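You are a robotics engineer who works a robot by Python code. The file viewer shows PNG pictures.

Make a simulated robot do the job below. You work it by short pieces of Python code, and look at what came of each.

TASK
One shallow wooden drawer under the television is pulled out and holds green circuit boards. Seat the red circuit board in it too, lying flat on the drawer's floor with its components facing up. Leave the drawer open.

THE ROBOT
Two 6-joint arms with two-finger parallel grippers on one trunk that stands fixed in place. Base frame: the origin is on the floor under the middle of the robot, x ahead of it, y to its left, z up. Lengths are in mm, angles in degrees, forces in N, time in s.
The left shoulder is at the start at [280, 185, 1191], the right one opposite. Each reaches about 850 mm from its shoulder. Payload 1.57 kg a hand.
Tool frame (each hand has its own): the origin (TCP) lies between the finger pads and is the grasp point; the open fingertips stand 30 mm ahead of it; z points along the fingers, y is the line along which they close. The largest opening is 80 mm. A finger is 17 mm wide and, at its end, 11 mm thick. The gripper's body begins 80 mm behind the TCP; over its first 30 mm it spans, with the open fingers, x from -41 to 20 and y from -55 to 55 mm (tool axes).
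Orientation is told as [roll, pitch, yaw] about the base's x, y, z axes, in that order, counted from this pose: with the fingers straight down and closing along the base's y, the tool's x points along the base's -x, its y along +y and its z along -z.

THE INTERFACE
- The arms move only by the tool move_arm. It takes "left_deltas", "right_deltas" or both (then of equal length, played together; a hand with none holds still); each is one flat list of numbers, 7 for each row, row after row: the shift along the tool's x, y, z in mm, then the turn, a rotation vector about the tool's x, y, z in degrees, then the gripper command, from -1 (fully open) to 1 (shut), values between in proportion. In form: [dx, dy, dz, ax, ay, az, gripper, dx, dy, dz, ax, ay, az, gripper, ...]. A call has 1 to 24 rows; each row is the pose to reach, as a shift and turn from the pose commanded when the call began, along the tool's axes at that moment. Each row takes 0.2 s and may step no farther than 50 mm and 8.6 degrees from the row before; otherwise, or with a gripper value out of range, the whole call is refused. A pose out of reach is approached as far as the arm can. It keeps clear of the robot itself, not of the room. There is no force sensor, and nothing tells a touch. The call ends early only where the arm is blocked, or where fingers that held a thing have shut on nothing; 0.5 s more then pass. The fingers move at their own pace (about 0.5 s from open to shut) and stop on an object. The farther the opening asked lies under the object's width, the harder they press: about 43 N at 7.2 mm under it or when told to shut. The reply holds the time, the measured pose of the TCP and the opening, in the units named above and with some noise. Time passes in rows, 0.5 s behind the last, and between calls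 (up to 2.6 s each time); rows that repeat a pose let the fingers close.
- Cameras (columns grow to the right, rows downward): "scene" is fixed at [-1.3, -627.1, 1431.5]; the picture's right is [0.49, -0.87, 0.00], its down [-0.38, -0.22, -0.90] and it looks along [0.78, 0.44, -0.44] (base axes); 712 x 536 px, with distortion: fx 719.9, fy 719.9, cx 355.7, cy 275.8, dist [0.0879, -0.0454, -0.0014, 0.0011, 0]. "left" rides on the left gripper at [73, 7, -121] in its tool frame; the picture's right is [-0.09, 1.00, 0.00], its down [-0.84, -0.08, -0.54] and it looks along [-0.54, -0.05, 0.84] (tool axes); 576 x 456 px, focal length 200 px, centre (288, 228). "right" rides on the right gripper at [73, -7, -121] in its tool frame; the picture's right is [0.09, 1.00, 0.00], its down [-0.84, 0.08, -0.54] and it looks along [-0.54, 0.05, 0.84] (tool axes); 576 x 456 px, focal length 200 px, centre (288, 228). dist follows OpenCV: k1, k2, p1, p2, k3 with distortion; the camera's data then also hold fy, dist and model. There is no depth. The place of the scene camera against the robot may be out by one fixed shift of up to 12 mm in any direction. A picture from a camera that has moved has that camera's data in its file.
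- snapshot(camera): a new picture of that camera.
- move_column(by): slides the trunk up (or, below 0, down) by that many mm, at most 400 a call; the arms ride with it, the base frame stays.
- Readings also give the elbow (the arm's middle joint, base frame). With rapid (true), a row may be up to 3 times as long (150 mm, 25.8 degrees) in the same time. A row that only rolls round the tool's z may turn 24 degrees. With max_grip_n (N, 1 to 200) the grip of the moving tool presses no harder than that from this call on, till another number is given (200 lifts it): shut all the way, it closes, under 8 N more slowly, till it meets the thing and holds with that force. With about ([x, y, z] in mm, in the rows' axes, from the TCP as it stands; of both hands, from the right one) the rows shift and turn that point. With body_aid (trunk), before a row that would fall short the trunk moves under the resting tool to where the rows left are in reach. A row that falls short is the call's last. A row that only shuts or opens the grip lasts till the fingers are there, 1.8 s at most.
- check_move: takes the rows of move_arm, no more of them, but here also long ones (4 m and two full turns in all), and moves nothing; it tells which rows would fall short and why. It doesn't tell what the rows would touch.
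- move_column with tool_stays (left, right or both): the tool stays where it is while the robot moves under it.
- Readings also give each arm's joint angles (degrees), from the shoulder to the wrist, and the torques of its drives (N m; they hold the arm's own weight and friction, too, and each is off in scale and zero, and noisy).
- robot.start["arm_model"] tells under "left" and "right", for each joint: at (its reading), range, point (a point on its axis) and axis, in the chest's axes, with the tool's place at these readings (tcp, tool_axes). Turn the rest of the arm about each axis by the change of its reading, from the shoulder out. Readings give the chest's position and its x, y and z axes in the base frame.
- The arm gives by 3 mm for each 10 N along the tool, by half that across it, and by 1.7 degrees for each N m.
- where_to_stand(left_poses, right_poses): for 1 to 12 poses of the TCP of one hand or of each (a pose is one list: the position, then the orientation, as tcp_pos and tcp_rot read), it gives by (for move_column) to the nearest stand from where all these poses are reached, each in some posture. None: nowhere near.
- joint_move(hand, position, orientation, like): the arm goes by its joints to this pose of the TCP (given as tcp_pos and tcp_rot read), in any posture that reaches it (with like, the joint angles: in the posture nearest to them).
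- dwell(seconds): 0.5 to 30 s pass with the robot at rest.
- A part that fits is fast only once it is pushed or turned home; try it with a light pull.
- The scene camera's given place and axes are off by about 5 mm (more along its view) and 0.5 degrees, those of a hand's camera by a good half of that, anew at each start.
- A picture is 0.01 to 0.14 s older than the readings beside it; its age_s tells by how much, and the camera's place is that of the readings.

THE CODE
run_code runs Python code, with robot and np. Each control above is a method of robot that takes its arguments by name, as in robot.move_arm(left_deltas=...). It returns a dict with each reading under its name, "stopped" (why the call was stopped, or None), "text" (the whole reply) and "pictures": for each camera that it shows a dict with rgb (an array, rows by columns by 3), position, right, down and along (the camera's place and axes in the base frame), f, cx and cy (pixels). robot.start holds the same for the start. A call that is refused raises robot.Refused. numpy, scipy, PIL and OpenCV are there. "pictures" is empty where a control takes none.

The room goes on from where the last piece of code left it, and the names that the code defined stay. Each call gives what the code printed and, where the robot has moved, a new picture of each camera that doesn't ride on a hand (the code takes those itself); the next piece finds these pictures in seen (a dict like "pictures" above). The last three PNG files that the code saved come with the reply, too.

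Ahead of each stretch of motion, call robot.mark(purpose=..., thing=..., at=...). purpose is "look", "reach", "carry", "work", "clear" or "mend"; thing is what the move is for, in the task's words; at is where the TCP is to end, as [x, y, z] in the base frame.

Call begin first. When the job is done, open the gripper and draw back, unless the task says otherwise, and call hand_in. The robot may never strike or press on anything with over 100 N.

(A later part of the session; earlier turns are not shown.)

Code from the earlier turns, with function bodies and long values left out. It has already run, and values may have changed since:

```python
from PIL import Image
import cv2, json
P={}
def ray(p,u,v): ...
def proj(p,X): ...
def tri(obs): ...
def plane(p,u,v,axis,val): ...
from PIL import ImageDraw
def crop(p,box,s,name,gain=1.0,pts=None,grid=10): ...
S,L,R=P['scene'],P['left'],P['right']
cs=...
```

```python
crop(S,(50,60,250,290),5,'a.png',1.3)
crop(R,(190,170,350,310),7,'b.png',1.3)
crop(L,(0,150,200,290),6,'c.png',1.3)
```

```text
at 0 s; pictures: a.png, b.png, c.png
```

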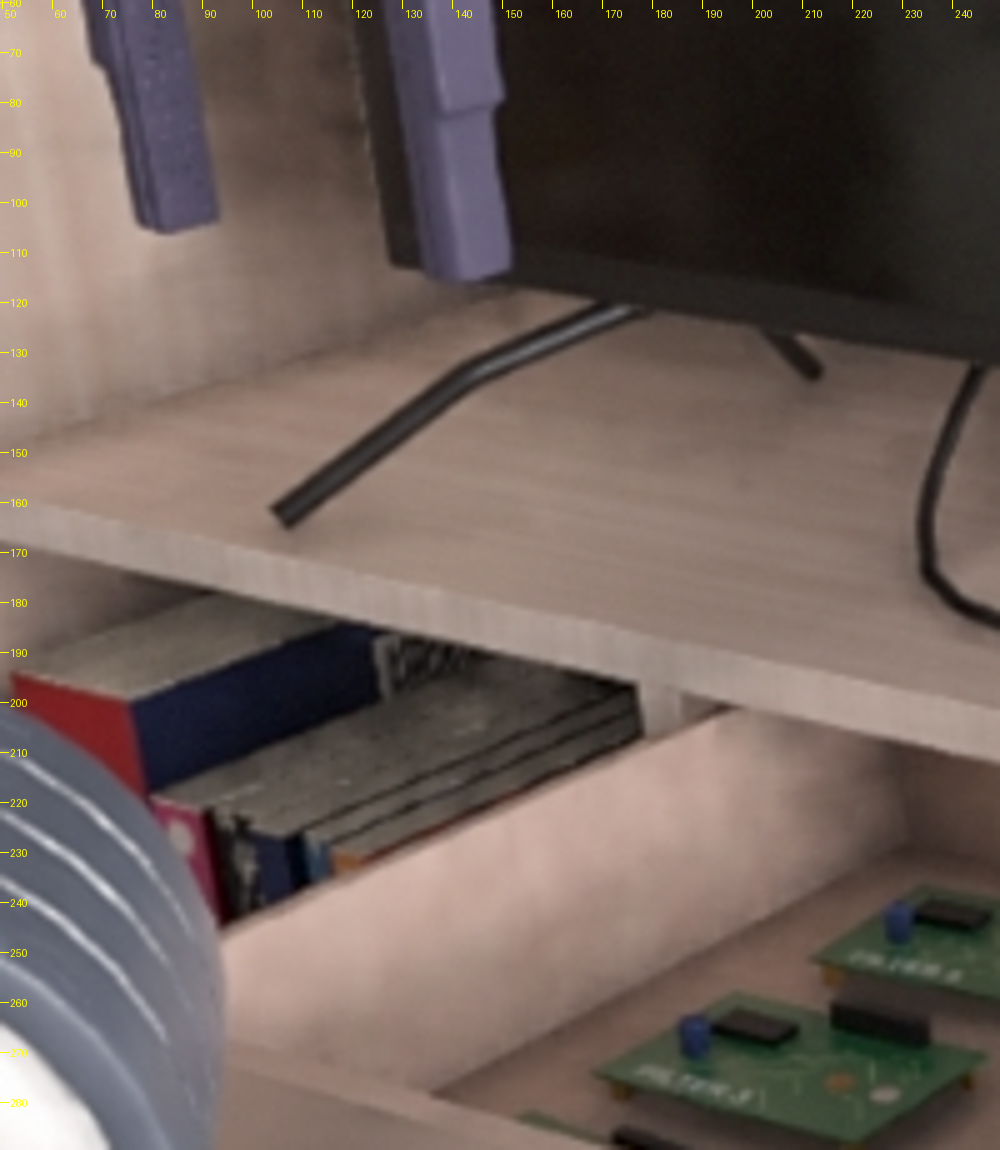

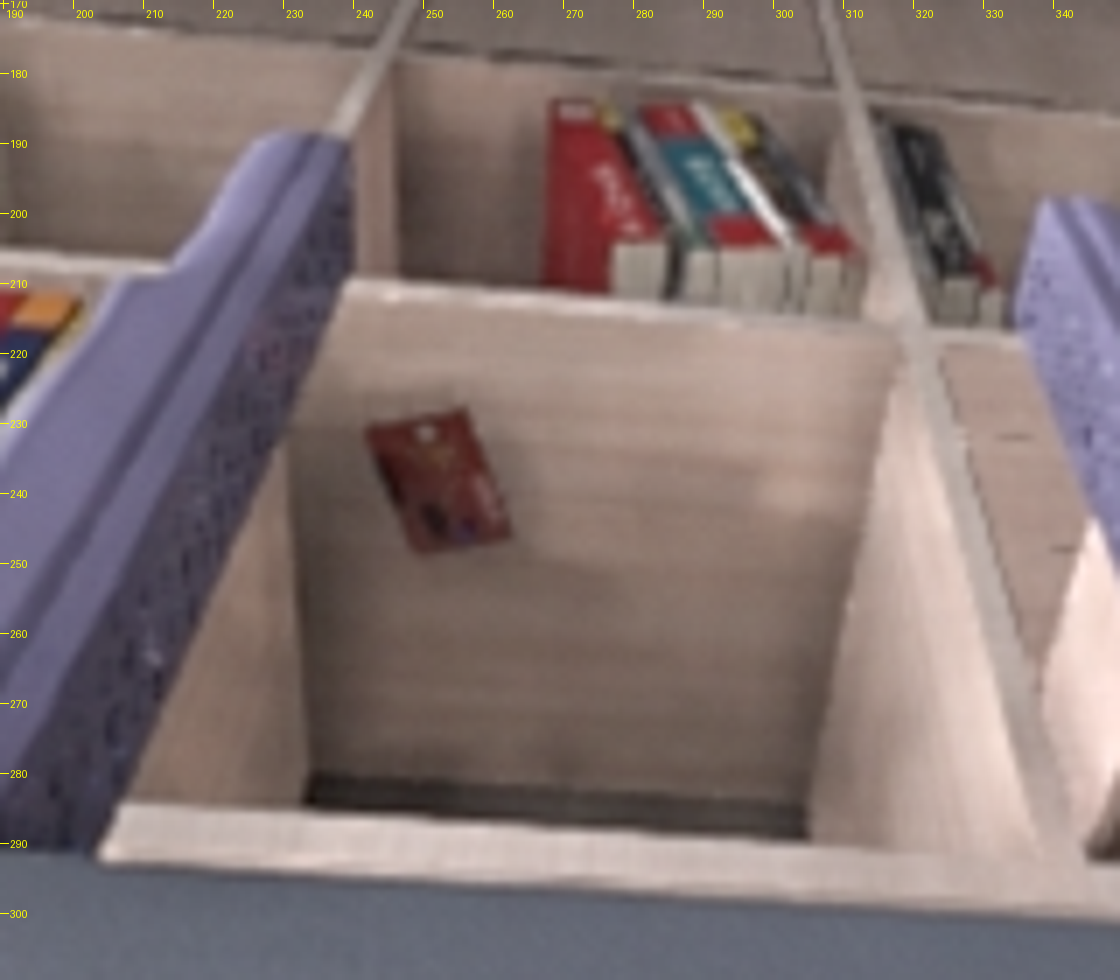

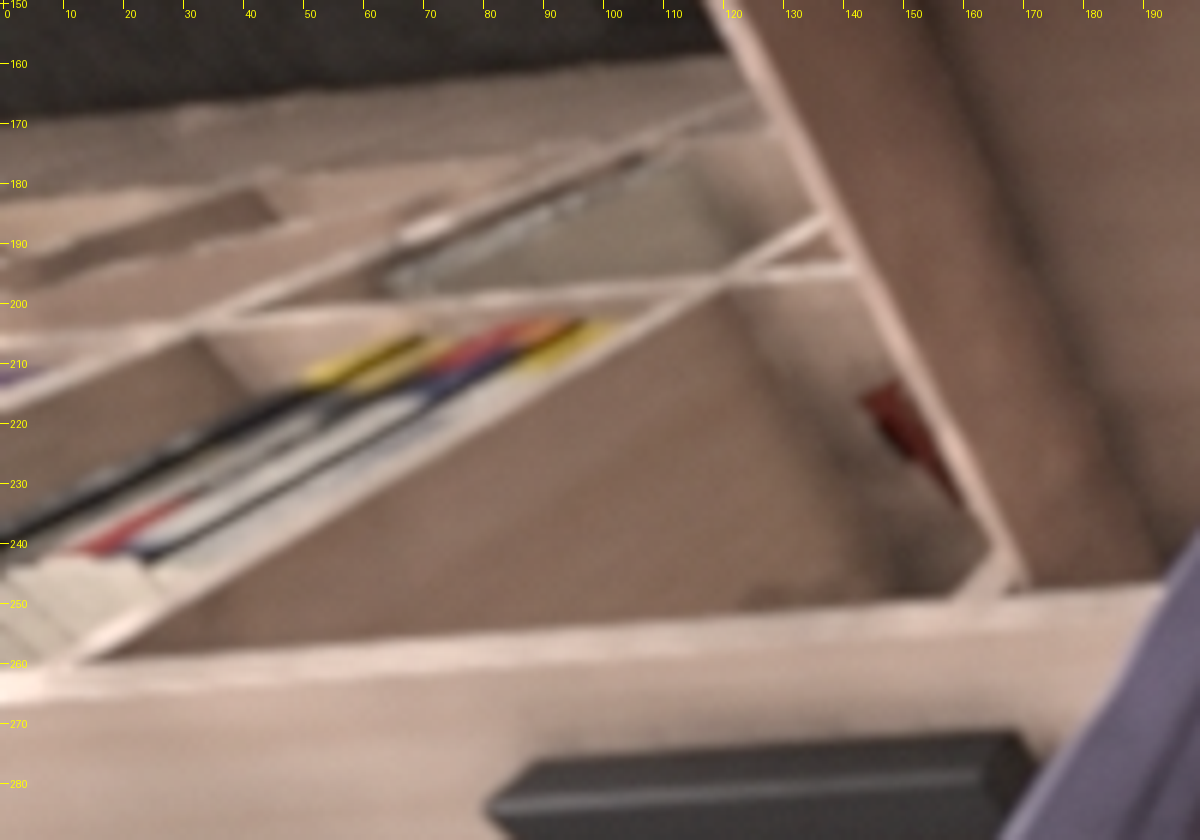

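```python
from scipy.optimize import least_squares
from scipy.spatial.transform import Rotation as Ro
def corr(p,d):
    q=dict(p);M=Ro.from_rotvec(np.radians(d[3:])).as_matrix()
    B=np.stack([p['right'],p['down'],p['along']],1)
    q['position']=np.array(p['position'])+B@d[:3]
    B2=B@M
    q['right'],q['down'],q['along']=B2.T
    return q
init=dict(th=0,xf=750,yl=-230,yr=-560,zf=745,zt=1080,xb=1130,dx=500,dyr=-210,dyl=120,dzt=1080,dzb=1000,
  rx=848,ry=-484,rz=752,ra=19,bl=85,bw=56,gz=1010,g1x=580,g1y=30,g1a=90,g2x=680,g2y=30,g2a=90,g3x=780,g3y=30,g3a=90)
keys=list(init)
def pts(v):
    c,s=np.cos(np.radians(v['th'])),np.sin(np.radians(v['th']))
    F=lambda x,y,z:np.array([750+c*(x-750)-s*(y+230),-230+s*(x-750)+c*(y+230),z])
    D={'BLF':F(v['xf'],v['yl'],v['zf']),'TLF':F(v['xf'],v['yl'],v['zt']),'TRF':F(v['xf'],v['yr'],v['zt']),'BRF':F(v['xf'],v['yr'],v['zf']),
       'BLB':F(v['xb'],v['yl'],v['zf']),'BRB':F(v['xb'],v['yr'],v['zf']),
       'DTR':F(v['dx'],v['dyr'],v['dzt']),'DBR':F(v['dx'],v['dyr'],v['dzb']),'DTL':F(v['dx'],v['dyl'],v['dzt'])}
    for n,z in(('r','rz'),('g1','gz'),('g2','gz'),('g3','gz')):
        a=np.radians(v[n+'a']);u=np.array([np.cos(a),np.sin(a),0]);w=np.array([-np.sin(a),np.cos(a),0]);C=np.array([v[n+'x'],v[n+'y'],v[z]])
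        for i,si in(('-',-1),('+',1)):
            for j,sj in(('-',-1),('+',1)): D[n+i+j]=C+si*u*v['bl']/2+sj*w*v['bw']/2
    for n,T in(('R',[474.5,-383,1224.5]),('L',[593.1,34,1251.5])):
        for i,si in(('-',-1),('+',1)):
            for j,sj in(('-',-1),('+',1)): D['f'+n+i+j]=np.array(T)+[si*8,sj*40,-30]
    return D
obs=[('S','BLF',387.5,449),('R','BLF',317.7,217.2),('S','TLF',389,243),('R','TLF',337.5,291.5),('L','TLF',158,249.5),('S','TRF',662,301.5),('L','TRF',14,259.5),
('S','BRF',616.5,533),('L','BRF',120,197.5),('S','BLB',474.5,339),('R','BLB',305,284),('R','BRB',233.5,280),
('S','DTR',266.5,323.5),('R','DTR',383.3,193),('L','DTR',95.5,115),('S','DBR',271.5,388),('R','DBR',366.7,176),('L','DTL',326,90),
('S','r-+',549.5,472.5),('R','r-+',256,227.5),('S','r--',595,479),('R','r--',241.5,230.5),('L','r--',143,216.3),('S','r+-',589.5,436.5),('R','r+-',249,249),('S','r++',547.3,431),('R','r++',262.7,246.3),
('S','g2++',167.5,274),('S','g2-+',220.5,287.5),('S','g2--',247.5,270.5),('S','g2+-',196,258),
('L','g2++',293.5,177.3),('L','g2-+',250,181.5),('L','g2--',255.3,208),('L','g2+-',296,203.5),
('R','g2++',464.7,245.7),('R','g2-+',425.5,243.7),('R','g2--',416,263),('R','g2+-',451.5,265),
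('S','g3++',211.5,251.5),('S','g3-+',263,262),('S','g3--',284.5,246.3),('S','g3+-',234,236.5),('L','g3-+',257.3,221),('L','g3++',296,215.7),('R','g3++',443.7,273),('R','g3-+',408,272.7),
('L','g1-+',240.5,129),('L','g1++',292.7,129),('L','g1+-',291.3,163),('L','g1--',244.7,163),('R','g1++',489.5,212.5),('R','g1+-',470.5,236.5),('R','g1--',434,231),
('S','fR++',346.5,224),('S','fR-+',336,231),('S','fR--',429,251),('S','fL++',93,103.5),('S','fL-+',82,106.5),('S','fL--',134,115),
('R','fR-+',338.5,198),('R','fR++',334.3,213),('R','fR--',239,190),('L','fL--',237.5,203),('L','fL+-',241.5,219)]
def res(x,show=False):
    v=dict(zip(keys,x[18:]));D=pts(v)
    C={'S':corr(S,x[:6]),'L':corr(L,x[6:12]),'R':corr(R,x[12:18])}
    r=[]
    for c,n,u,w in obs:
        e=proj(C[c],D[n])[0]-[u,w]
        if show and np.abs(e).max()>1: print(c,n,e.round(1))
        r+=list(e/(1.5 if n[0]=='f' else 0.6))
    r+=list(x[:6]/[8,8,10,.5,.5,.5])+list(x[6:12]/[3,3,3,.3,.3,.3])+list(x[12:18]/[3,3,3,.3,.3,.3])
    return np.array(r)
sol=least_squares(res,np.r_[np.zeros(18),[init[k] for k in keys]],loss='soft_l1')
res(sol.x,True)
sd=np.sqrt(np.diag(np.linalg.inv(sol.jac.T@sol.jac)))
print(sol.x[:18].reshape(3,6).round(2))
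V=dict(zip(keys,sol.x[18:]))
print({k:(round(V[k],1),round(s,1)) for k,s in zip(keys,sd[18:])})
dS,dL,dR=sol.x[:6],sol.x[6:12],sol.x[12:18]
Sc,Lc,Rc=corr(S,dS),corr(L,dL),corr(R,dR)
```

```text
L BRF [ 1.4 -0.7]
R g2-+ [1.1 0.1]
S fR-+ [ 1.2 -0.4]
S fR-- [-1.5 -0.9]
R fR++ [-0.9  1.7]
[[ 2.46  4.57 11.98 -0.53 -0.5   0.37]
 [ 1.61 -2.88 -1.23  0.04  0.05 -0.09]
 [-3.7   0.62 -0.47 -0.17  0.24  0.02]]
{'th': (np.float64(0.1), np.float64(0.2)), 'xf': (np.float64(750.1), np.float64(2.0)), 'yl': (np.float64(-246.1), np.float64(1.3)), 'yr': (np.float64(-566.5), np.float64(2.2)), 'zf': (np.float64(723.6), np.float64(3.7)), 'zt': (np.float64(1051.9), np.float64(1.6)), 'xb': (np.float64(1099.0), np.float64(4.5)), 'dx': (np.float64(512.1), np.float64(1.1)), 'dyr': (np.float64(-227.5), np.float64(1.2)), 'dyl': (np.float64(93.7), np.float64(1.8)), 'dzt': (np.float64(1052.0), np.float64(1.2)), 'dzb': (np.float64(972.4), np.float64(1.6)), 'rx': (np.float64(861.5), np.float64(3.3)), 'ry': (np.float64(-480.2), np.float64(2.1)), 'rz': (np.float64(730.0), np.float64(3.9)), 'ra': (np.float64(18.0), np.float64(0.5)), 'bl': (np.float64(89.6), np.float64(0.6)), 'bw': (np.float64(59.1), np.float64(0.6)), 'gz': (np.float64(984.5), np.float64(1.6)), 'g1x': (np.float64(586.9), np.float64(1.3)), 'g1y': (np.float64(-2.3), np.float64(1.2)), 'g1a': (np.float64(84.9), np.float64(0.6)), 'g2x': (np.float64(678.2), np.float64(1.5)), 'g2y': (np.float64(-2.3), np.float64(1.3)), 'g2a': (np.float64(91.4), np.float64(0.5)), 'g3x': (np.float64(768.3), np.float64(1.9)), 'g3y': (np.float64(-2.7), np.float64(1.4)), 'g3a': (np.float64(94.1), np.float64(0.6))}
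at 0 s; pictures: none, as the robot has not moved
```

```python
R0=np.diag([-1.,1,-1])
def Rm(rpy): return Ro.from_euler('xyz',rpy,degrees=True).as_matrix()@R0
AM=robot.start['arm_model']
def fk(hand,q,chest):
    m=AM[hand];Rr=np.eye(3);t=np.zeros(3);out=[];ax=[]
    for a,p,q0,qi in zip(m['axis'],m['point'],m['at'],q):
        a=np.array(a);p=np.array(p);out.append(Rr@p+t+chest);ax.append(Rr@a)
        M=Ro.from_rotvec(a*np.radians(qi-q0)).as_matrix()
        t=t+Rr@(p-M@p);Rr=Rr@M
    return Rr@np.array(m['tcp'])+t+chest,Rr@np.array(m['tool_axes']).T,np.array(out),np.array(ax)
def ik(hand,pos,rpy,chest,q0=None):
    q0=np.array(AM[hand]['at']) if q0 is None else np.array(q0)
    def f(q):
        p,Rr,_,_=fk(hand,q,chest);return np.r_[p-pos,200*Ro.from_matrix(Rr.T@Rm(rpy)).as_rotvec(),1e-3*(q-q0)]
    s=least_squares(f,q0);return s.x.round(1),round(s.cost,2)
print('blue corner',tri([(Sc,193,380),(Rc,398,68)]))
for dz in(0,-80,-130):
  ch=np.array([280.3,-1,1191+dz])
  for pos,rpy in(([770,-470,830],[0,-27,18]),([851.5,-483,755.6],[0,-27,18]),([680,-135,1009],[0,-27,0]),([630,-135,1130],[0,-27,0]),([640,-340,1130],[0,-27,5])):
    q,c=ik('right',np.array(pos),rpy,ch);print(dz,pos,q,c,fk('right',q,ch)[2][[3,5]].round(0).tolist())
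print(robot.where_to_stand(right_poses=[[851.5,-483,755.6,0,-27,18],[680,-135,1009,0,-27,0],[630,-135,1130,0,-27,0]])['text'])
crop(S,(300,0,480,130),7,'a.png',1.3,pts=proj(Sc,np.array([474.5,-383,1224.5])+np.array([[20,-55,-80],[-41,-55,-80],[20,55,-80],[20,-55,-110],[-41,-55,-110],[73,-7,-121],[0,0,-155]])@R0.T))
```

```text
blue corner (array([ 362.8, -274.3, 1086.4]), [6.3, 6.3])
0 [770, -470, 830] [  38.8   71.5    0.    77.4   56.9   27.  -107.6] 0.01 [[532.0, -388.0, 1262.0], [673.0, -502.0, 1031.0]]
0 [851.5, -483, 755.6] [ 34.7 102.8   0.   20.   31.   44.5 -72.7] 0.01 [[537.0, -364.0, 1084.0], [754.0, -514.0, 956.0]]
0 [680, -135, 1009] [ -9.7  25.3  -0.  135.5  30.5  -8.7 -21.6] 0.01 [[450.0, -157.0, 1473.0], [578.0, -135.0, 1210.0]]
0 [630, -135, 1130] [-11.6  -1.1   0.  138.4 -18.2  17.   27.8] 0.01 [[309.0, -180.0, 1520.0], [528.0, -135.0, 1330.0]]
0 [640, -340, 1130] [ 32.3   7.   -0.  128.4  36.7  27.4 -67.7] 0.0 [[344.0, -226.0, 1513.0], [538.0, -349.0, 1330.0]]
-80 [770, -470, 830] [ 38.8  60.1   0.   83.6  49.2  30.1 -98.8] 0.01 [[516.0, -375.0, 1244.0], [673.0, -502.0, 1030.0]]
-80 [851.5, -483, 755.6] [ 34.7  83.1  -0.   46.8  35.4  38.5 -78.6] 0.01 [[552.0, -374.0, 1115.0], [754.0, -514.0, 956.0]]
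-80 [680, -135, 1009] [ -9.7  12.   -0.  132.3 -25.9  10.1  34.2] 0.01 [[382.0, -169.0, 1425.0], [578.0, -135.0, 1209.0]]
-80 [630, -135, 1130] [-11.6  -9.5  -0.  128.6  -9.2  34.7  18. ] 0.0 [[261.0, -190.0, 1441.0], [528.0, -135.0, 1330.0]]
-80 [640, -340, 1130] [ 32.3  -0.5  -0.  119.3  24.4  41.7 -52.9] 0.0 [[308.0, -203.0, 1440.0], [538.0, -349.0, 1331.0]]
-130 [770, -470, 830] [ 38.8  53.7   0.   85.3  43.7  33.3 -92.4] 0.01 [[503.0, -365.0, 1227.0], [673.0, -502.0, 1030.0]]
-130 [851.5, -483, 755.6] [ 34.7  75.4  -0.   53.2  34.5  39.6 -77.4] 0.01 [[549.0, -372.0, 1110.0], [754.0, -514.0, 956.0]]
-130 [680, -135, 1009] [ -9.7   5.5   0.  128.2 -12.8  20.2  20.7] 0.01 [[346.0, -175.0, 1385.0], [578.0, -135.0, 1209.0]]
-130 [630, -135, 1130] [-11.6 -12.2   0.  120.8  -7.4  45.1  15.6] 0.0 [[246.0, -193.0, 1390.0], [528.0, -135.0, 1331.0]]
-130 [640, -340, 1130] [ 32.3  -3.    0.  111.9  20.7  50.9 -47.6] 0.0 [[296.0, -196.0, 1391.0], [538.0, -349.0, 1330.0]]
by: -200.0
at 0 s; pictures: scene, a.png
```

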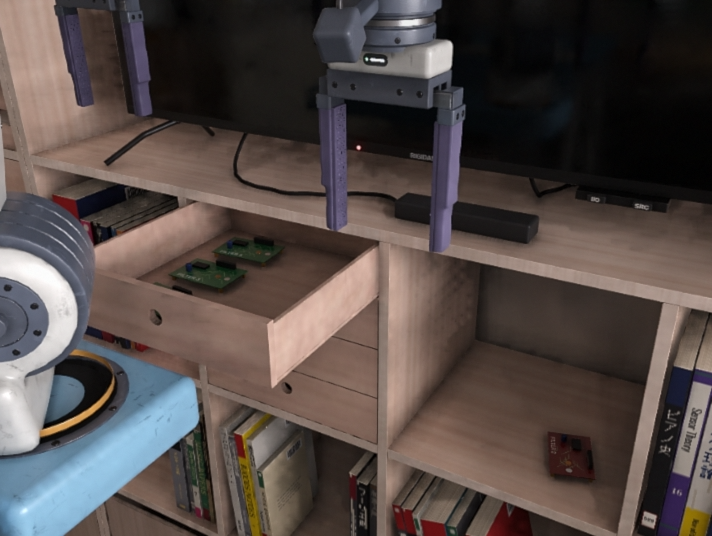

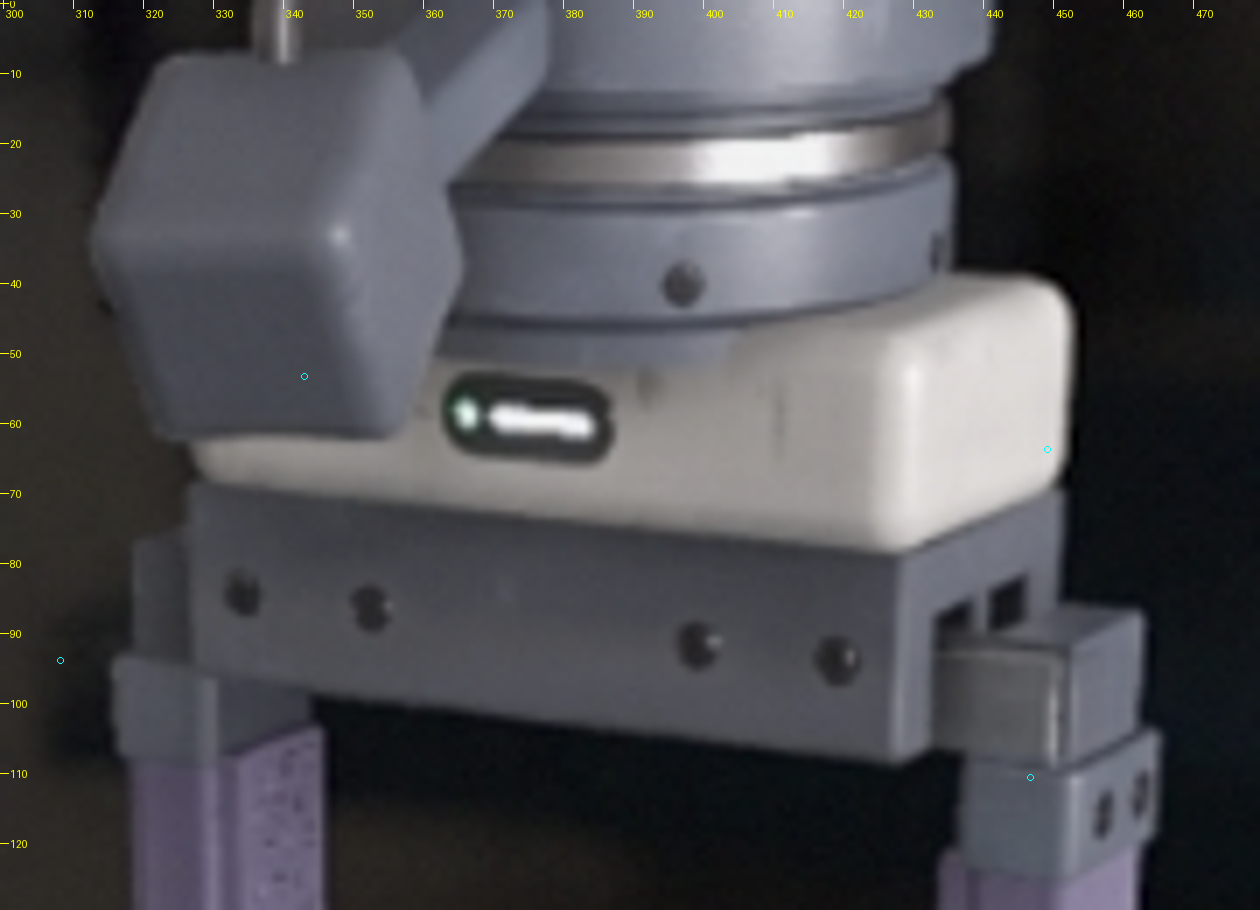

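```python
for p in ([851.5,-483,755.6,0,-27,18],[848,-484,755.6,0,-32,18],[840,-487,755.6,0,-27,18],[770,-470,830,0,-27,18],[680,-135,1009,0,-27,0],[650,-135,1115,0,-27,0]):
    print(p,robot.where_to_stand(right_poses=[p])['text'])
def rows_for(poses,p0,Rs,grip):
    out=[]
    for i,(p,Rr) in enumerate(poses):
        g=grip[i] if hasattr(grip,'__len__') else grip
        out+=list(Rs.T@(np.array(p)-p0))+list(np.degrees(Ro.from_matrix(Rs.T@Rr).as_rotvec()))+[g]
    return [float(x) for x in out]
p0=np.array([474.4,-382.8,1224.5])
print(robot.check_move(right_deltas=rows_for([([770,-470,830],Rm([0,-27,18])),([851.5,-483,755.6],Rm([0,-27,18]))],p0,R0,-1))['text'])
print(robot.check_move(right_deltas=rows_for([([640,-340,1130],Rm([0,-27,5])),([650,-135,1115],Rm([0,-27,0])),([680,-135,1009],Rm([0,-27,0]))],p0,R0,-1))['text'])
for dz in (-130,-150,-170,-200):
    print(dz,ik('left',np.array([593,34,1251]),[0,0,0],np.array([280.3,-1,1191+dz])),ik('right',np.array([655,-135,1115]),[0,-27,0],np.array([280.3,-1,1191+dz])))
```

```text
[851.5, -483, 755.6, 0, -27, 18] by: -200.0
[848, -484, 755.6, 0, -32, 18] by: -200.0
[840, -487, 755.6, 0, -27, 18] by: -200.0
[770, -470, 830, 0, -27, 18] by: -100.0
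[680, -135, 1009, 0, -27, 0] by: 0.0
[650, -135, 1115, 0, -27, 0] by: 0.0
every row is in reach
every row is in reach
-130 (array([-25.6,   5.7,   0. ,  73.1,   0. , 101.2,  25.6]), np.float64(0.0)) (array([-10.6,  -7.2,  -0. , 119.2,  -7.2,  41.6,  14.8]), np.float64(0.0))
-150 (array([-25.6,   7.1,  -0. ,  67.1,   0. , 105.7,  25.6]), np.float64(0.0)) (array([-10.6,  -8. ,   0. , 116. ,  -6.7,  45.6,  14.1]), np.float64(0.0))
-170 (array([-25.6,   9. ,  -0. ,  60.3,   0. , 110.6,  25.6]), np.float64(0.0)) (array([-10.6,  -8.6,  -0. , 112.6,  -6.3,  49.6,  13.5]), np.float64(0.0))
-200 (array([-25.6,  13.2,   0. ,  47.6,   0. , 119.2,  25.6]), np.float64(0.0)) (array([-10.6,  -9. ,   0. , 107. ,  -5.8,  55.5,  12.7]), np.float64(0.0))
at 0 s; pictures: scene
```

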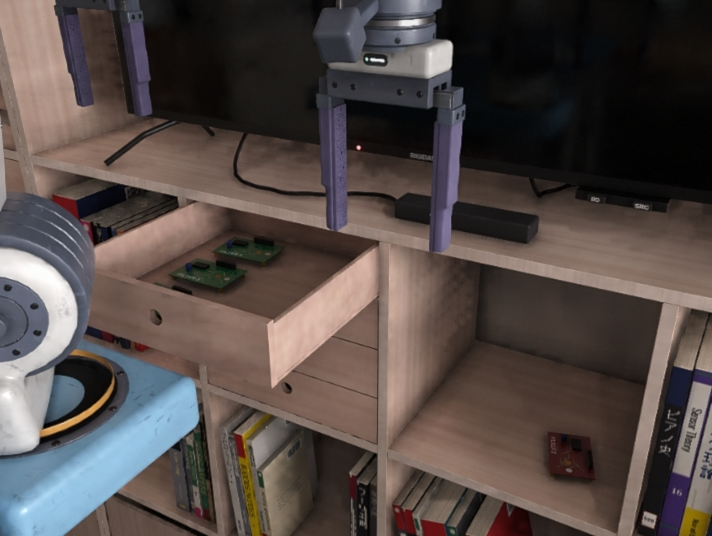

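```python
from scipy.spatial.transform import Slerp
def show(r,h='right'):
    print({k:r[k] for k in ('stopped','time',h+'_tcp_pos',h+'_tcp_rot',h+'_width',h+'_joint angles',h+'_joint torques',h+'_elbow','chest position') if k in r})
def line(p0,Ra,p1,Rb,n):
    sl=Slerp([0,1],Ro.from_matrix([Ra,Rb]));t=np.arange(1,n+1)/n
    s=0.35*t+0.65*(3*t**2-2*t**3);s=np.clip(s,0,1)
    return [(np.array(p0)+(np.array(p1)-p0)*k,sl(k).as_matrix()) for k in s]
robot.mark(purpose='reach',thing='red circuit board',at=[765,-475,825])
r=robot.move_column(by=-140,tool_stays='left');show(r);show(r,'left')
if not r['stopped']:
    p0=np.array(r['right_tcp_pos']);Ra=Rm(r['right_tcp_rot'])
    rows=rows_for(line(p0,Ra,[765,-475,825],Rm([0,-27,18]),12),p0,Ra,-1)
    c=robot.check_move(right_deltas=rows);print(c['text'])
    if 'every row' in c['text']:
        r=robot.move_arm(right_deltas=rows);show(r)
        s1=robot.snapshot(camera='right');R1=s1['pictures']['right'];print(s1['text'])
        crop(R1,(0,0,576,456),2,'a.png',1.3,grid=50)
```

```text
{'stopped': None, 'time': 2.6, 'right_tcp_pos': [473.9, -382.2, 1084.9], 'right_tcp_rot': [0.0, 0.1, 0.0], 'right_width': 80.3, 'right_joint angles': [45.4, -7.6, 0.0, 118.7, 0.0, 68.8, -45.4], 'right_joint torques': [-0.03, -4.82, -0.16, -5.23, -0.02, -0.12, -0.01], 'right_elbow': [276.3, -179.7, 1383.2], 'chest position': [281.5, 0.5, 1052.0]}
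{'stopped': None, 'time': 2.6, 'left_tcp_pos': [593.1, 35.0, 1251.4], 'left_tcp_rot': [0.0, 0.0, 0.0], 'left_width': 79.8, 'left_joint angles': [-25.9, 6.5, 0.0, 69.9, 0.0, 103.6, 25.8], 'left_joint torques': [1.55, -8.49, 0.81, -5.03, -0.03, -0.11, -0.08], 'left_elbow': [344.7, 154.1, 1374.0], 'chest position': [281.5, 0.5, 1052.0]}
every row is in reach
{'stopped': None, 'time': 5.6, 'right_tcp_pos': [766.1, -473.9, 825.1], 'right_tcp_rot': [-0.2, -27.1, 18.3], 'right_width': 80.3, 'right_joint angles': [39.5, 53.3, 0.0, 85.1, 43.2, 34.0, -92.6], 'right_joint torques': [0.47, -16.83, -0.18, -4.3, 0.31, -0.12, -0.06], 'right_elbow': [498.4, -365.7, 1222.7], 'chest position': [281.5, 0.4, 1052.0]}
taken
at 6 s; pictures: scene, a.png
```

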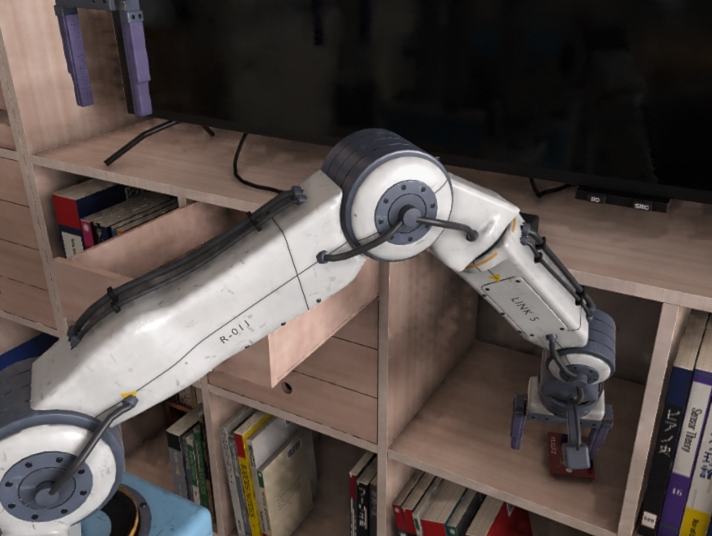

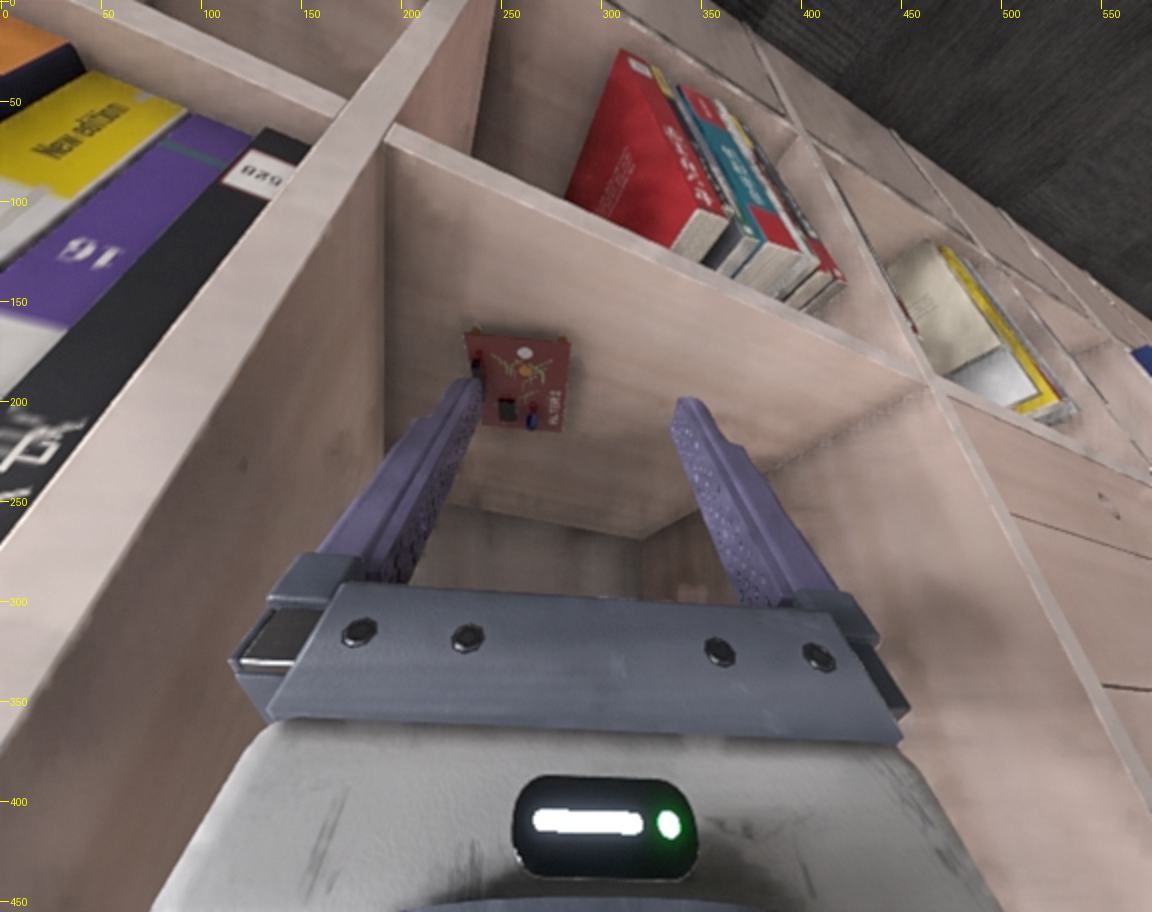

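```python
r1=r
S1=seen['scene'];S1c=corr(S1,dS);R1c=corr(R1,dR);D=pts(V)
names=['r--','r-+','r++','r+-','BRF','BLF','BLB']
print(dict(zip(names,proj(R1c,[D[n] for n in names]).round(1).tolist())))
crop(R1,(220,150,300,230),12,'a.png',1.4,pts=proj(R1c,[D[n] for n in names]))
crop(R1,(170,40,490,290),4,'b.png',1.2,pts=proj(R1c,[D[n] for n in names]),grid=20)
t,Rr,J,A=fk('right',r['right_joint angles'],np.array(r['chest position']));print(t,J,A)
crop(S1,(440,180,680,500),4,'c.png',1.3,pts=proj(S1c,np.r_[J[3:],[t]]),grid=20)
```

```text
{'r--': [234.2, 163.8], 'r-+': [287.1, 169.0], 'r++': [282.1, 213.4], 'r+-': [242.9, 210.0], 'BRF': [194.2, 65.4], 'BLF': [466.9, 189.8], 'BLB': [321.4, 268.6]}
[ 768.28704305 -474.27856366  825.408938  ] [[ 281.4        -184.6         952.1       ]
 [ 281.39994721 -184.59897381 1052.09999999]
 [ 342.41812093 -234.91818849 1111.06650837]
 [ 501.09405043 -365.57870295 1220.05159615]
 [ 569.29497729 -421.92781143 1173.91070811]
 [ 670.85864902 -505.64794429 1025.78032655]
 [ 701.14697513 -495.91072035  963.42807101]] [[ 1.00000000e-04  0.00000000e+00 -1.00000000e+00]
 [ 6.36072424e-01  7.71646792e-01 -7.58275756e-06]
 [ 0.00000000e+00  0.00000000e+00  0.00000000e+00]
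 [ 6.36072424e-01  7.71646792e-01 -7.58275756e-06]
 [ 5.12349835e-01 -4.22293808e-01 -7.47783977e-01]
 [ 8.58674979e-01  2.36841114e-01  4.54546552e-01]
 [ 4.33093548e-01  1.39070784e-01 -8.90555723e-01]]
at 6 s; pictures: a.png, b.png, c.png
```

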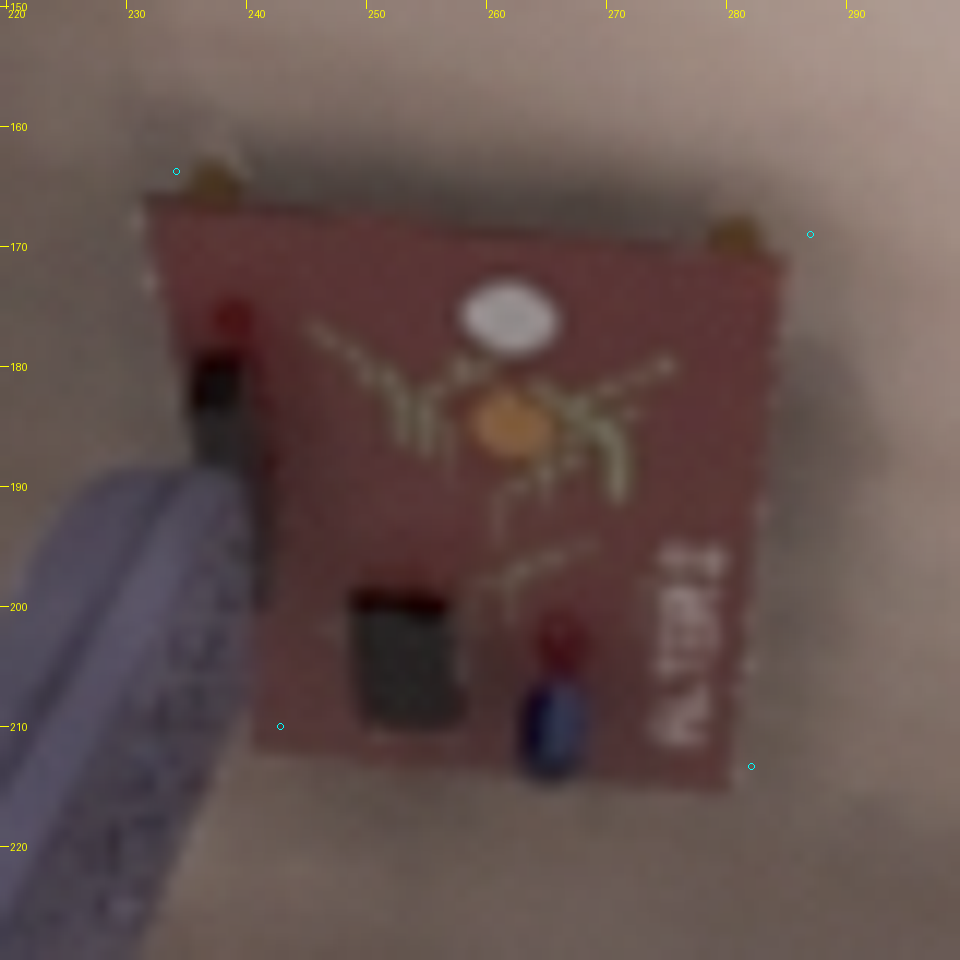

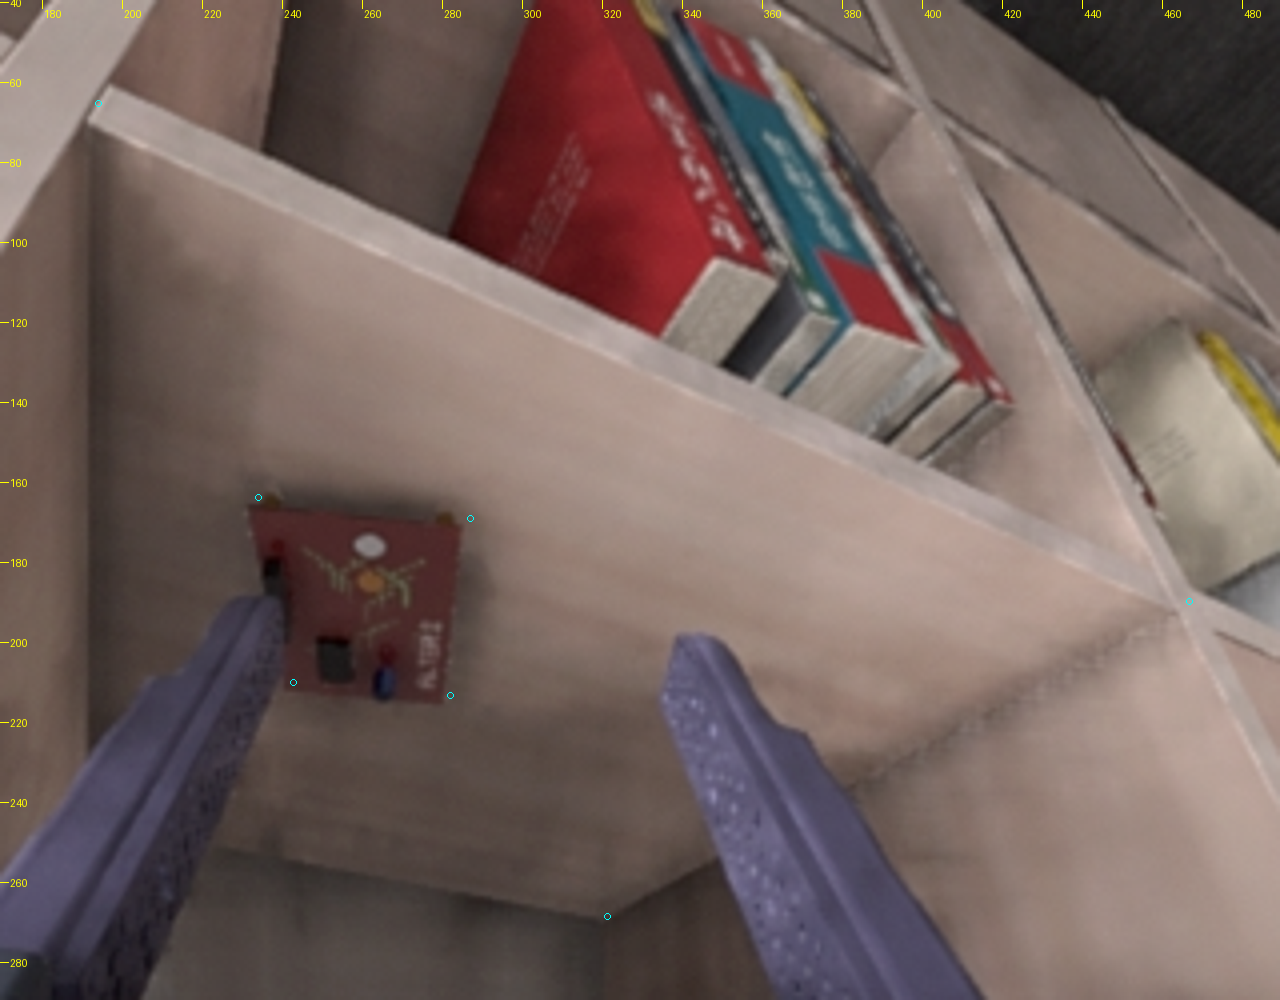

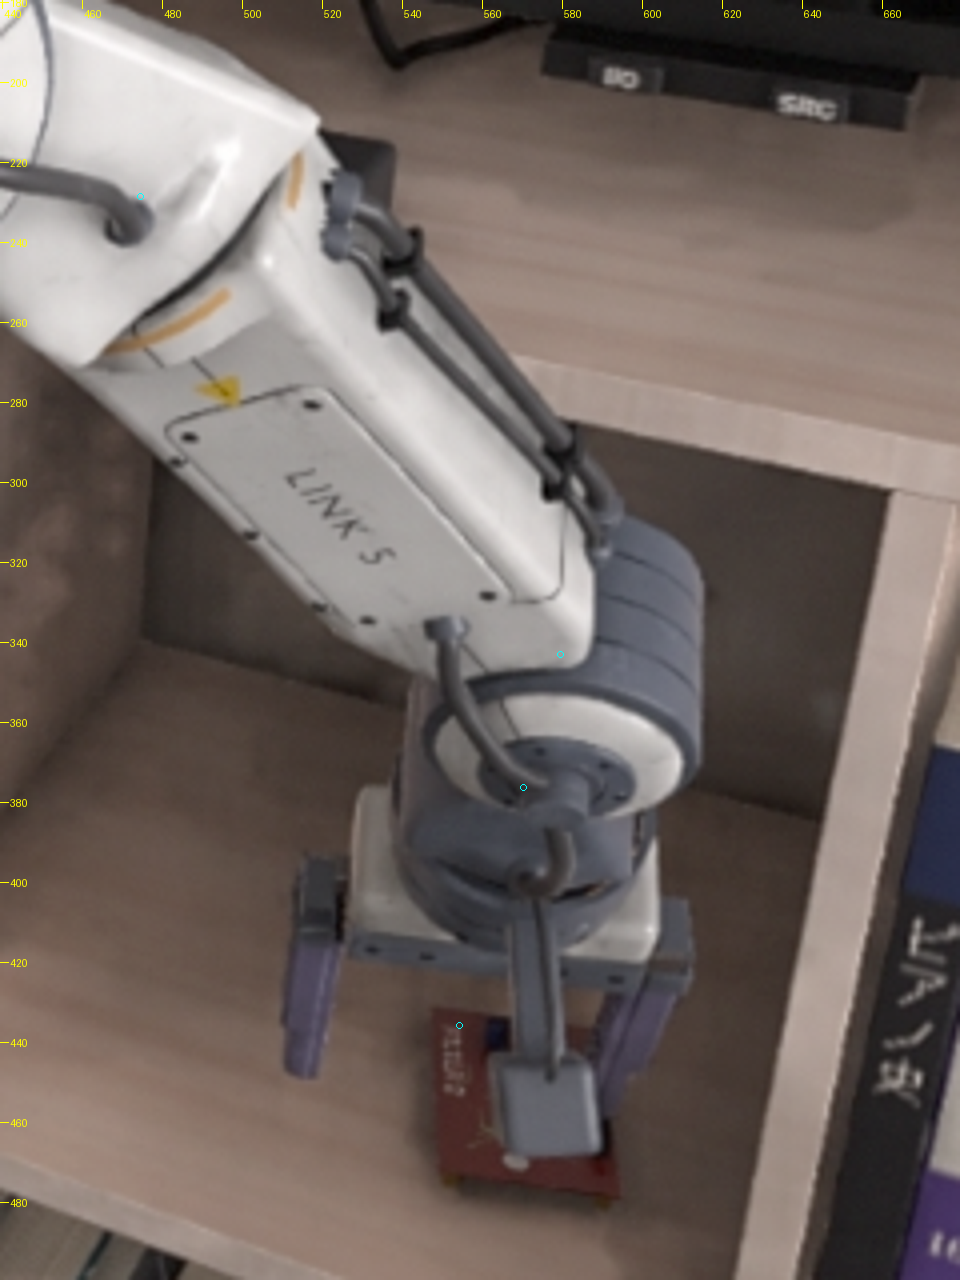

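```python
views={'S':(S,0),'L':(L,1),'R':(R,2),'R1':(R1,2)}
obs2=obs+[('R1','r--',231.4,165.8),('R1','r-+',285.2,171),('R1','r++',280.2,215.4),('R1','r+-',240.6,211.8),('R1','BRF',191.5,69.5),('R1','BLF',464.5,192),('R1','BLB',320.5,269.3)]
def fit(obs2,x0=None):
    mv=[k for k in views if k!='S'];n0=18+len(keys)
    def cams(x):
        C={k:corr(p,x[6*i:6*i+6]) for k,(p,i) in views.items()}
        for j,k in enumerate(mv): C[k]=corr(C[k],x[n0+6*j:n0+6*j+6])
        return C
    def res(x,show=False):
        v=dict(zip(keys,x[18:n0]));D=pts(v);C=cams(x);r=[]
        for c,n,u,w in obs2:
            e=proj(C[c],D[n])[0]-[u,w]
            if show and np.abs(e).max()>1: print(c,n,e.round(1))
            r+=list(e/(1.5 if n[0]=='f' else 0.35 if (n[0]=='r' and len(c)>1) else 0.6))
        r+=list(x[:6]/[8,8,10,.5,.5,.5])+list(x[6:12]/[3,3,3,.3,.3,.3])+list(x[12:18]/[3,3,3,.3,.3,.3])+list(x[n0:]/np.tile([.7,.7,.7,.1,.1,.1],len(mv)))
        return np.array(r)
    x=np.zeros(n0+6*len(mv));x[:n0]=sol.x[:n0]
    s=least_squares(res,x,loss='soft_l1');res(s.x,True)
    sd=np.sqrt(np.diag(np.linalg.inv(s.jac.T@s.jac)));v=dict(zip(keys,s.x[18:n0]))
    print(s.x[:18].reshape(3,6).round(2));print(s.x[n0:].reshape(-1,6).round(2))
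    print(', '.join(f'{k} {v[k]:.1f}±{e:.1f}' for k,e in zip(keys,sd[18:n0])))
    return s,v,cams(s.x)
sol,V,C=fit(obs2);dS,dL,dR=sol.x[:6],sol.x[6:12],sol.x[12:18]
def cyl(c,a,rad,h):
    a=a/np.linalg.norm(a);u=np.cross(a,[.3,.5,.8]);u/=np.linalg.norm(u);w=np.cross(a,u)
    return np.array([c+a*k+rad*(np.cos(t)*u+np.sin(t)*w) for k in np.linspace(-h,h,15) for t in np.linspace(0,6.28,40)])
def clear(pos,rpy):
    ch=np.array(r['chest position']);q,_=ik('right',np.array(pos),rpy,ch,r['right_joint angles']);t,Rr,J,A=fk('right',q,ch)
    parts={'wrist':cyl(J[5],A[5],37,37),'fore':cyl(J[5]-A[4]*110,A[4],50,90),'roll':cyl(t-Rr[:,2]*170,Rr[:,2],38,30),
      'body':t+np.array([[x,y,z] for x in(-41,20) for y in(-56,56) for z in(-75,-110)])@Rr.T}
    o={}
    for k,X in parts.items():
        dx=np.maximum(V['xf']-X[:,0],0)
        f=lambda d:np.where(dx>0,np.hypot(dx,np.maximum(d,0)),d).min().round(0)
        o[k]=(float(f(X[:,1]-V['yr'])),float(f(V['zt']-X[:,2])))
    return q,o
def grasp(tilt,back=0,h=1.0):
    Rr=Rm([0,-tilt,V['ra']]);a=np.radians(V['ra']);u=np.array([np.cos(a),np.sin(a),0])
    low=np.array([V['rx'],V['ry'],V['zf']+h])-u*(back+4)
    return low-Rr@[8.5,0,30]
for tilt in(18,22,25,27):
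    g=grasp(tilt);print(tilt,g.round(1),clear(g,[0,-tilt,V['ra']]))
```

```text
S TLF [1.1 0.3]
L BRF [ 1.4 -0.7]
R g2-+ [1.1 0.1]
S fR-+ [ 1.2 -0.3]
S fR-- [-1.6 -0.7]
R fR-+ [-1.1 -0. ]
R fR++ [-1.1  1.9]
L fL-- [ 0.2 -1.4]
[[ 1.75  5.5  11.77 -0.43 -0.43  0.27]
 [ 1.68 -2.69 -1.1  -0.03  0.   -0.13]
 [-2.65 -0.21 -0.8  -0.23  0.2   0.04]]
[[ 0.08 -0.11 -0.06 -0.    0.   -0.01]
 [-0.73  0.35  0.01 -0.06 -0.03  0.01]
 [ 0.48 -0.36 -0.05  0.03  0.05 -0.  ]]
th 0.1±0.2, xf 751.3±1.3, yl -246.5±1.2, yr -566.8±1.4, zf 724.7±1.8, zt 1052.5±1.1, xb 1100.6±2.9, dx 512.5±1.0, dyr -227.8±1.1, dyl 93.3±1.7, dzt 1052.1±1.0, dzb 972.6±1.2, rx 860.9±2.0, ry -481.4±1.4, rz 732.7±2.1, ra 17.8±0.3, bl 89.7±0.6, bw 59.3±0.5, gz 984.8±1.2, g1x 587.5±1.2, g1y -2.6±1.1, g1a 84.9±0.6, g2x 678.8±1.3, g2y -2.7±1.2, g2a 91.4±0.5, g3x 769.2±1.7, g3y -2.9±1.4, g3a 94.1±0.6
18 [ 856.  -483.   756.9] (array([ 32.2,  78.5,   0. ,  40.8,  17.9,  50.2, -60.2]), {'wrist': (10.0, 36.0), 'fore': (27.0, -2.0), 'roll': (27.0, 93.0), 'body': (14.0, 178.0)})
22 [ 853.9 -483.6  756.7] (array([ 33.4,  76. ,  -0. ,  47.6,  24.4,  44.9, -66.9]), {'wrist': (5.0, 39.0), 'fore': (23.0, 4.0), 'roll': (23.0, 96.0), 'body': (12.0, 178.0)})
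25 [ 852.3 -484.1  756.5] (array([ 34.4,  74.7,   0. ,  51.7,  30.1,  41.7, -72.8]), {'wrist': (2.0, 43.0), 'fore': (22.0, 13.0), 'roll': (19.0, 99.0), 'body': (9.0, 179.0)})
27 [ 851.3 -484.4  756.3] (array([ 35. ,  74. ,   0. ,  54. ,  34.2,  40.1, -77. ]), {'wrist': (5.0, 46.0), 'fore': (23.0, 17.0), 'roll': (17.0, 100.0), 'body': (8.0, 179.0)})
at 6 s; pictures: none, as the robot has not moved
```

```python
t,Rr,J,A=fk('right',r['right_joint angles'],np.array(r['chest position']));J=J+(np.array(r['right_tcp_pos'])-t)
S1c=corr(S1,dS);T=np.array(r['right_tcp_pos']);Rt=Rm(r['right_tcp_rot'])
X=np.r_[cyl(J[5]-A[5]*31,A[5],32.5,0)[:40],cyl(J[5]+A[5]*31,A[5],32.5,0)[:40],cyl(J[5]-A[4]*70,A[4],45,0)[:40],T+np.array([[x,y,30] for x in(-8.5,8.5) for y in(-51,-40,40,51)])@Rt.T]
crop(S1,(490,270,640,490),6,'c.png',1.3,pts=proj(S1c,X),grid=10)
```

```text
at 6 s; pictures: c.png
```

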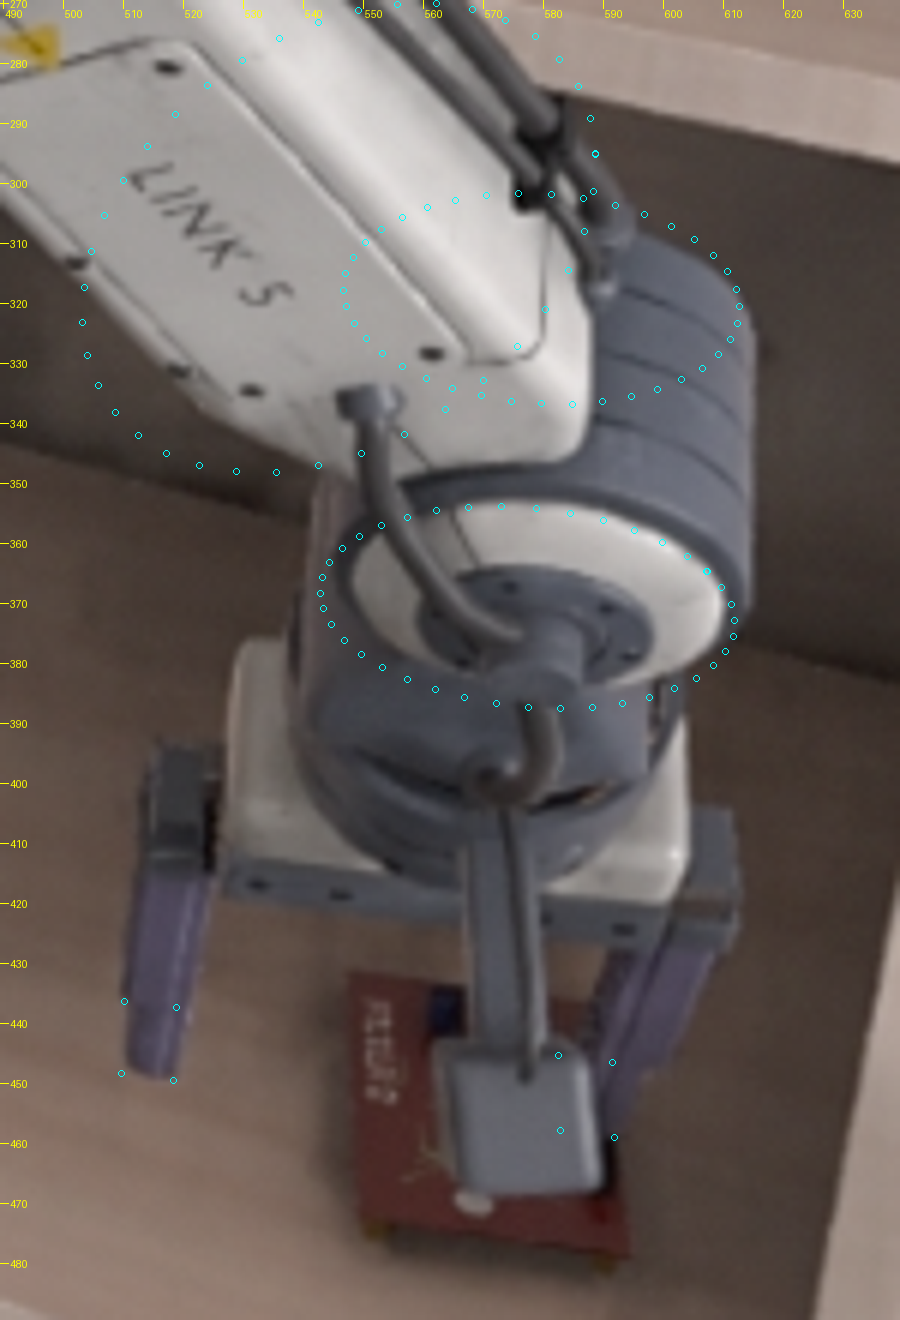

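```python
G=grasp(27);rpyG=[0,-27,17.3]
pre=G+[-14,-1,16]
p0=np.array(r['right_tcp_pos']);Ra=Rm(r['right_tcp_rot'])
path=line(p0,Ra,pre,Rm(rpyG),7)
cl=[clear(p,rpyG)[1] for p,_ in path]
for (p,_),c in zip(path,cl): print(p.round(0),c)
if min(min(v) for c in cl for v in c.values())>=4:
    robot.mark(purpose='reach',thing='red circuit board',at=[float(x) for x in G.round(1)])
    r=robot.move_arm(right_deltas=rows_for(path,p0,Ra,-0.85));show(r)
    s2=robot.snapshot(camera='right');R2=s2['pictures']['right'];r2=r
    D=pts(V);R2c=corr(R2,dR)
    print(dict(zip(names,proj(R2c,[D[n] for n in names]).round(1).tolist())))
    crop(R2,(0,0,576,456),2,'a.png',1.3,grid=50,pts=proj(R2c,[D[n] for n in names]))
    crop(R2,(210,125,360,255),8,'b.png',1.4,pts=proj(R2c,[D[n] for n in names]))
```

```text
[ 772. -475.  821.] {'wrist': (48.0, 38.0), 'fore': (74.0, 44.0), 'roll': (45.0, 49.0), 'body': (26.0, 116.0)}
[ 782. -477.  813.] {'wrist': (42.0, 31.0), 'fore': (66.0, 35.0), 'roll': (40.0, 49.0), 'body': (22.0, 123.0)}
[ 795. -479.  804.] {'wrist': (36.0, 25.0), 'fore': (56.0, 24.0), 'roll': (33.0, 54.0), 'body': (15.0, 132.0)}
[ 808. -481.  794.] {'wrist': (30.0, 21.0), 'fore': (46.0, 19.0), 'roll': (27.0, 64.0), 'body': (12.0, 143.0)}
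[ 821. -483.  784.] {'wrist': (24.0, 21.0), 'fore': (38.0, 16.0), 'roll': (22.0, 73.0), 'body': (11.0, 152.0)}
[ 831. -484.  777.] {'wrist': (18.0, 26.0), 'fore': (32.0, 14.0), 'roll': (18.0, 81.0), 'body': (9.0, 160.0)}
[ 837. -485.  772.] {'wrist': (13.0, 30.0), 'fore': (28.0, 14.0), 'roll': (16.0, 84.0), 'body': (7.0, 163.0)}
{'stopped': None, 'time': 7.6, 'right_tcp_pos': [837.3, -485.6, 770.9], 'right_tcp_rot': [0.1, -26.8, 17.3], 'right_width': 74.1, 'right_joint angles': [35.8, 69.7, 0.0, 60.3, 35.5, 38.5, -79.0], 'right_joint torques': [0.05, -18.88, -0.12, -5.41, 0.29, -0.17, -0.05], 'right_elbow': [540.0, -370.8, 1134.3], 'chest position': [281.5, 0.4, 1052.0]}
{'r--': [247.4, 156.5], 'r-+': [329.9, 163.7], 'r++': [309.2, 226.4], 'r+-': [255.7, 222.5], 'BRF': [174.8, -54.6], 'BLF': [590.9, 191.6], 'BLB': [343.7, 284.2]}
at 8 s; pictures: scene, a.png, b.png
```

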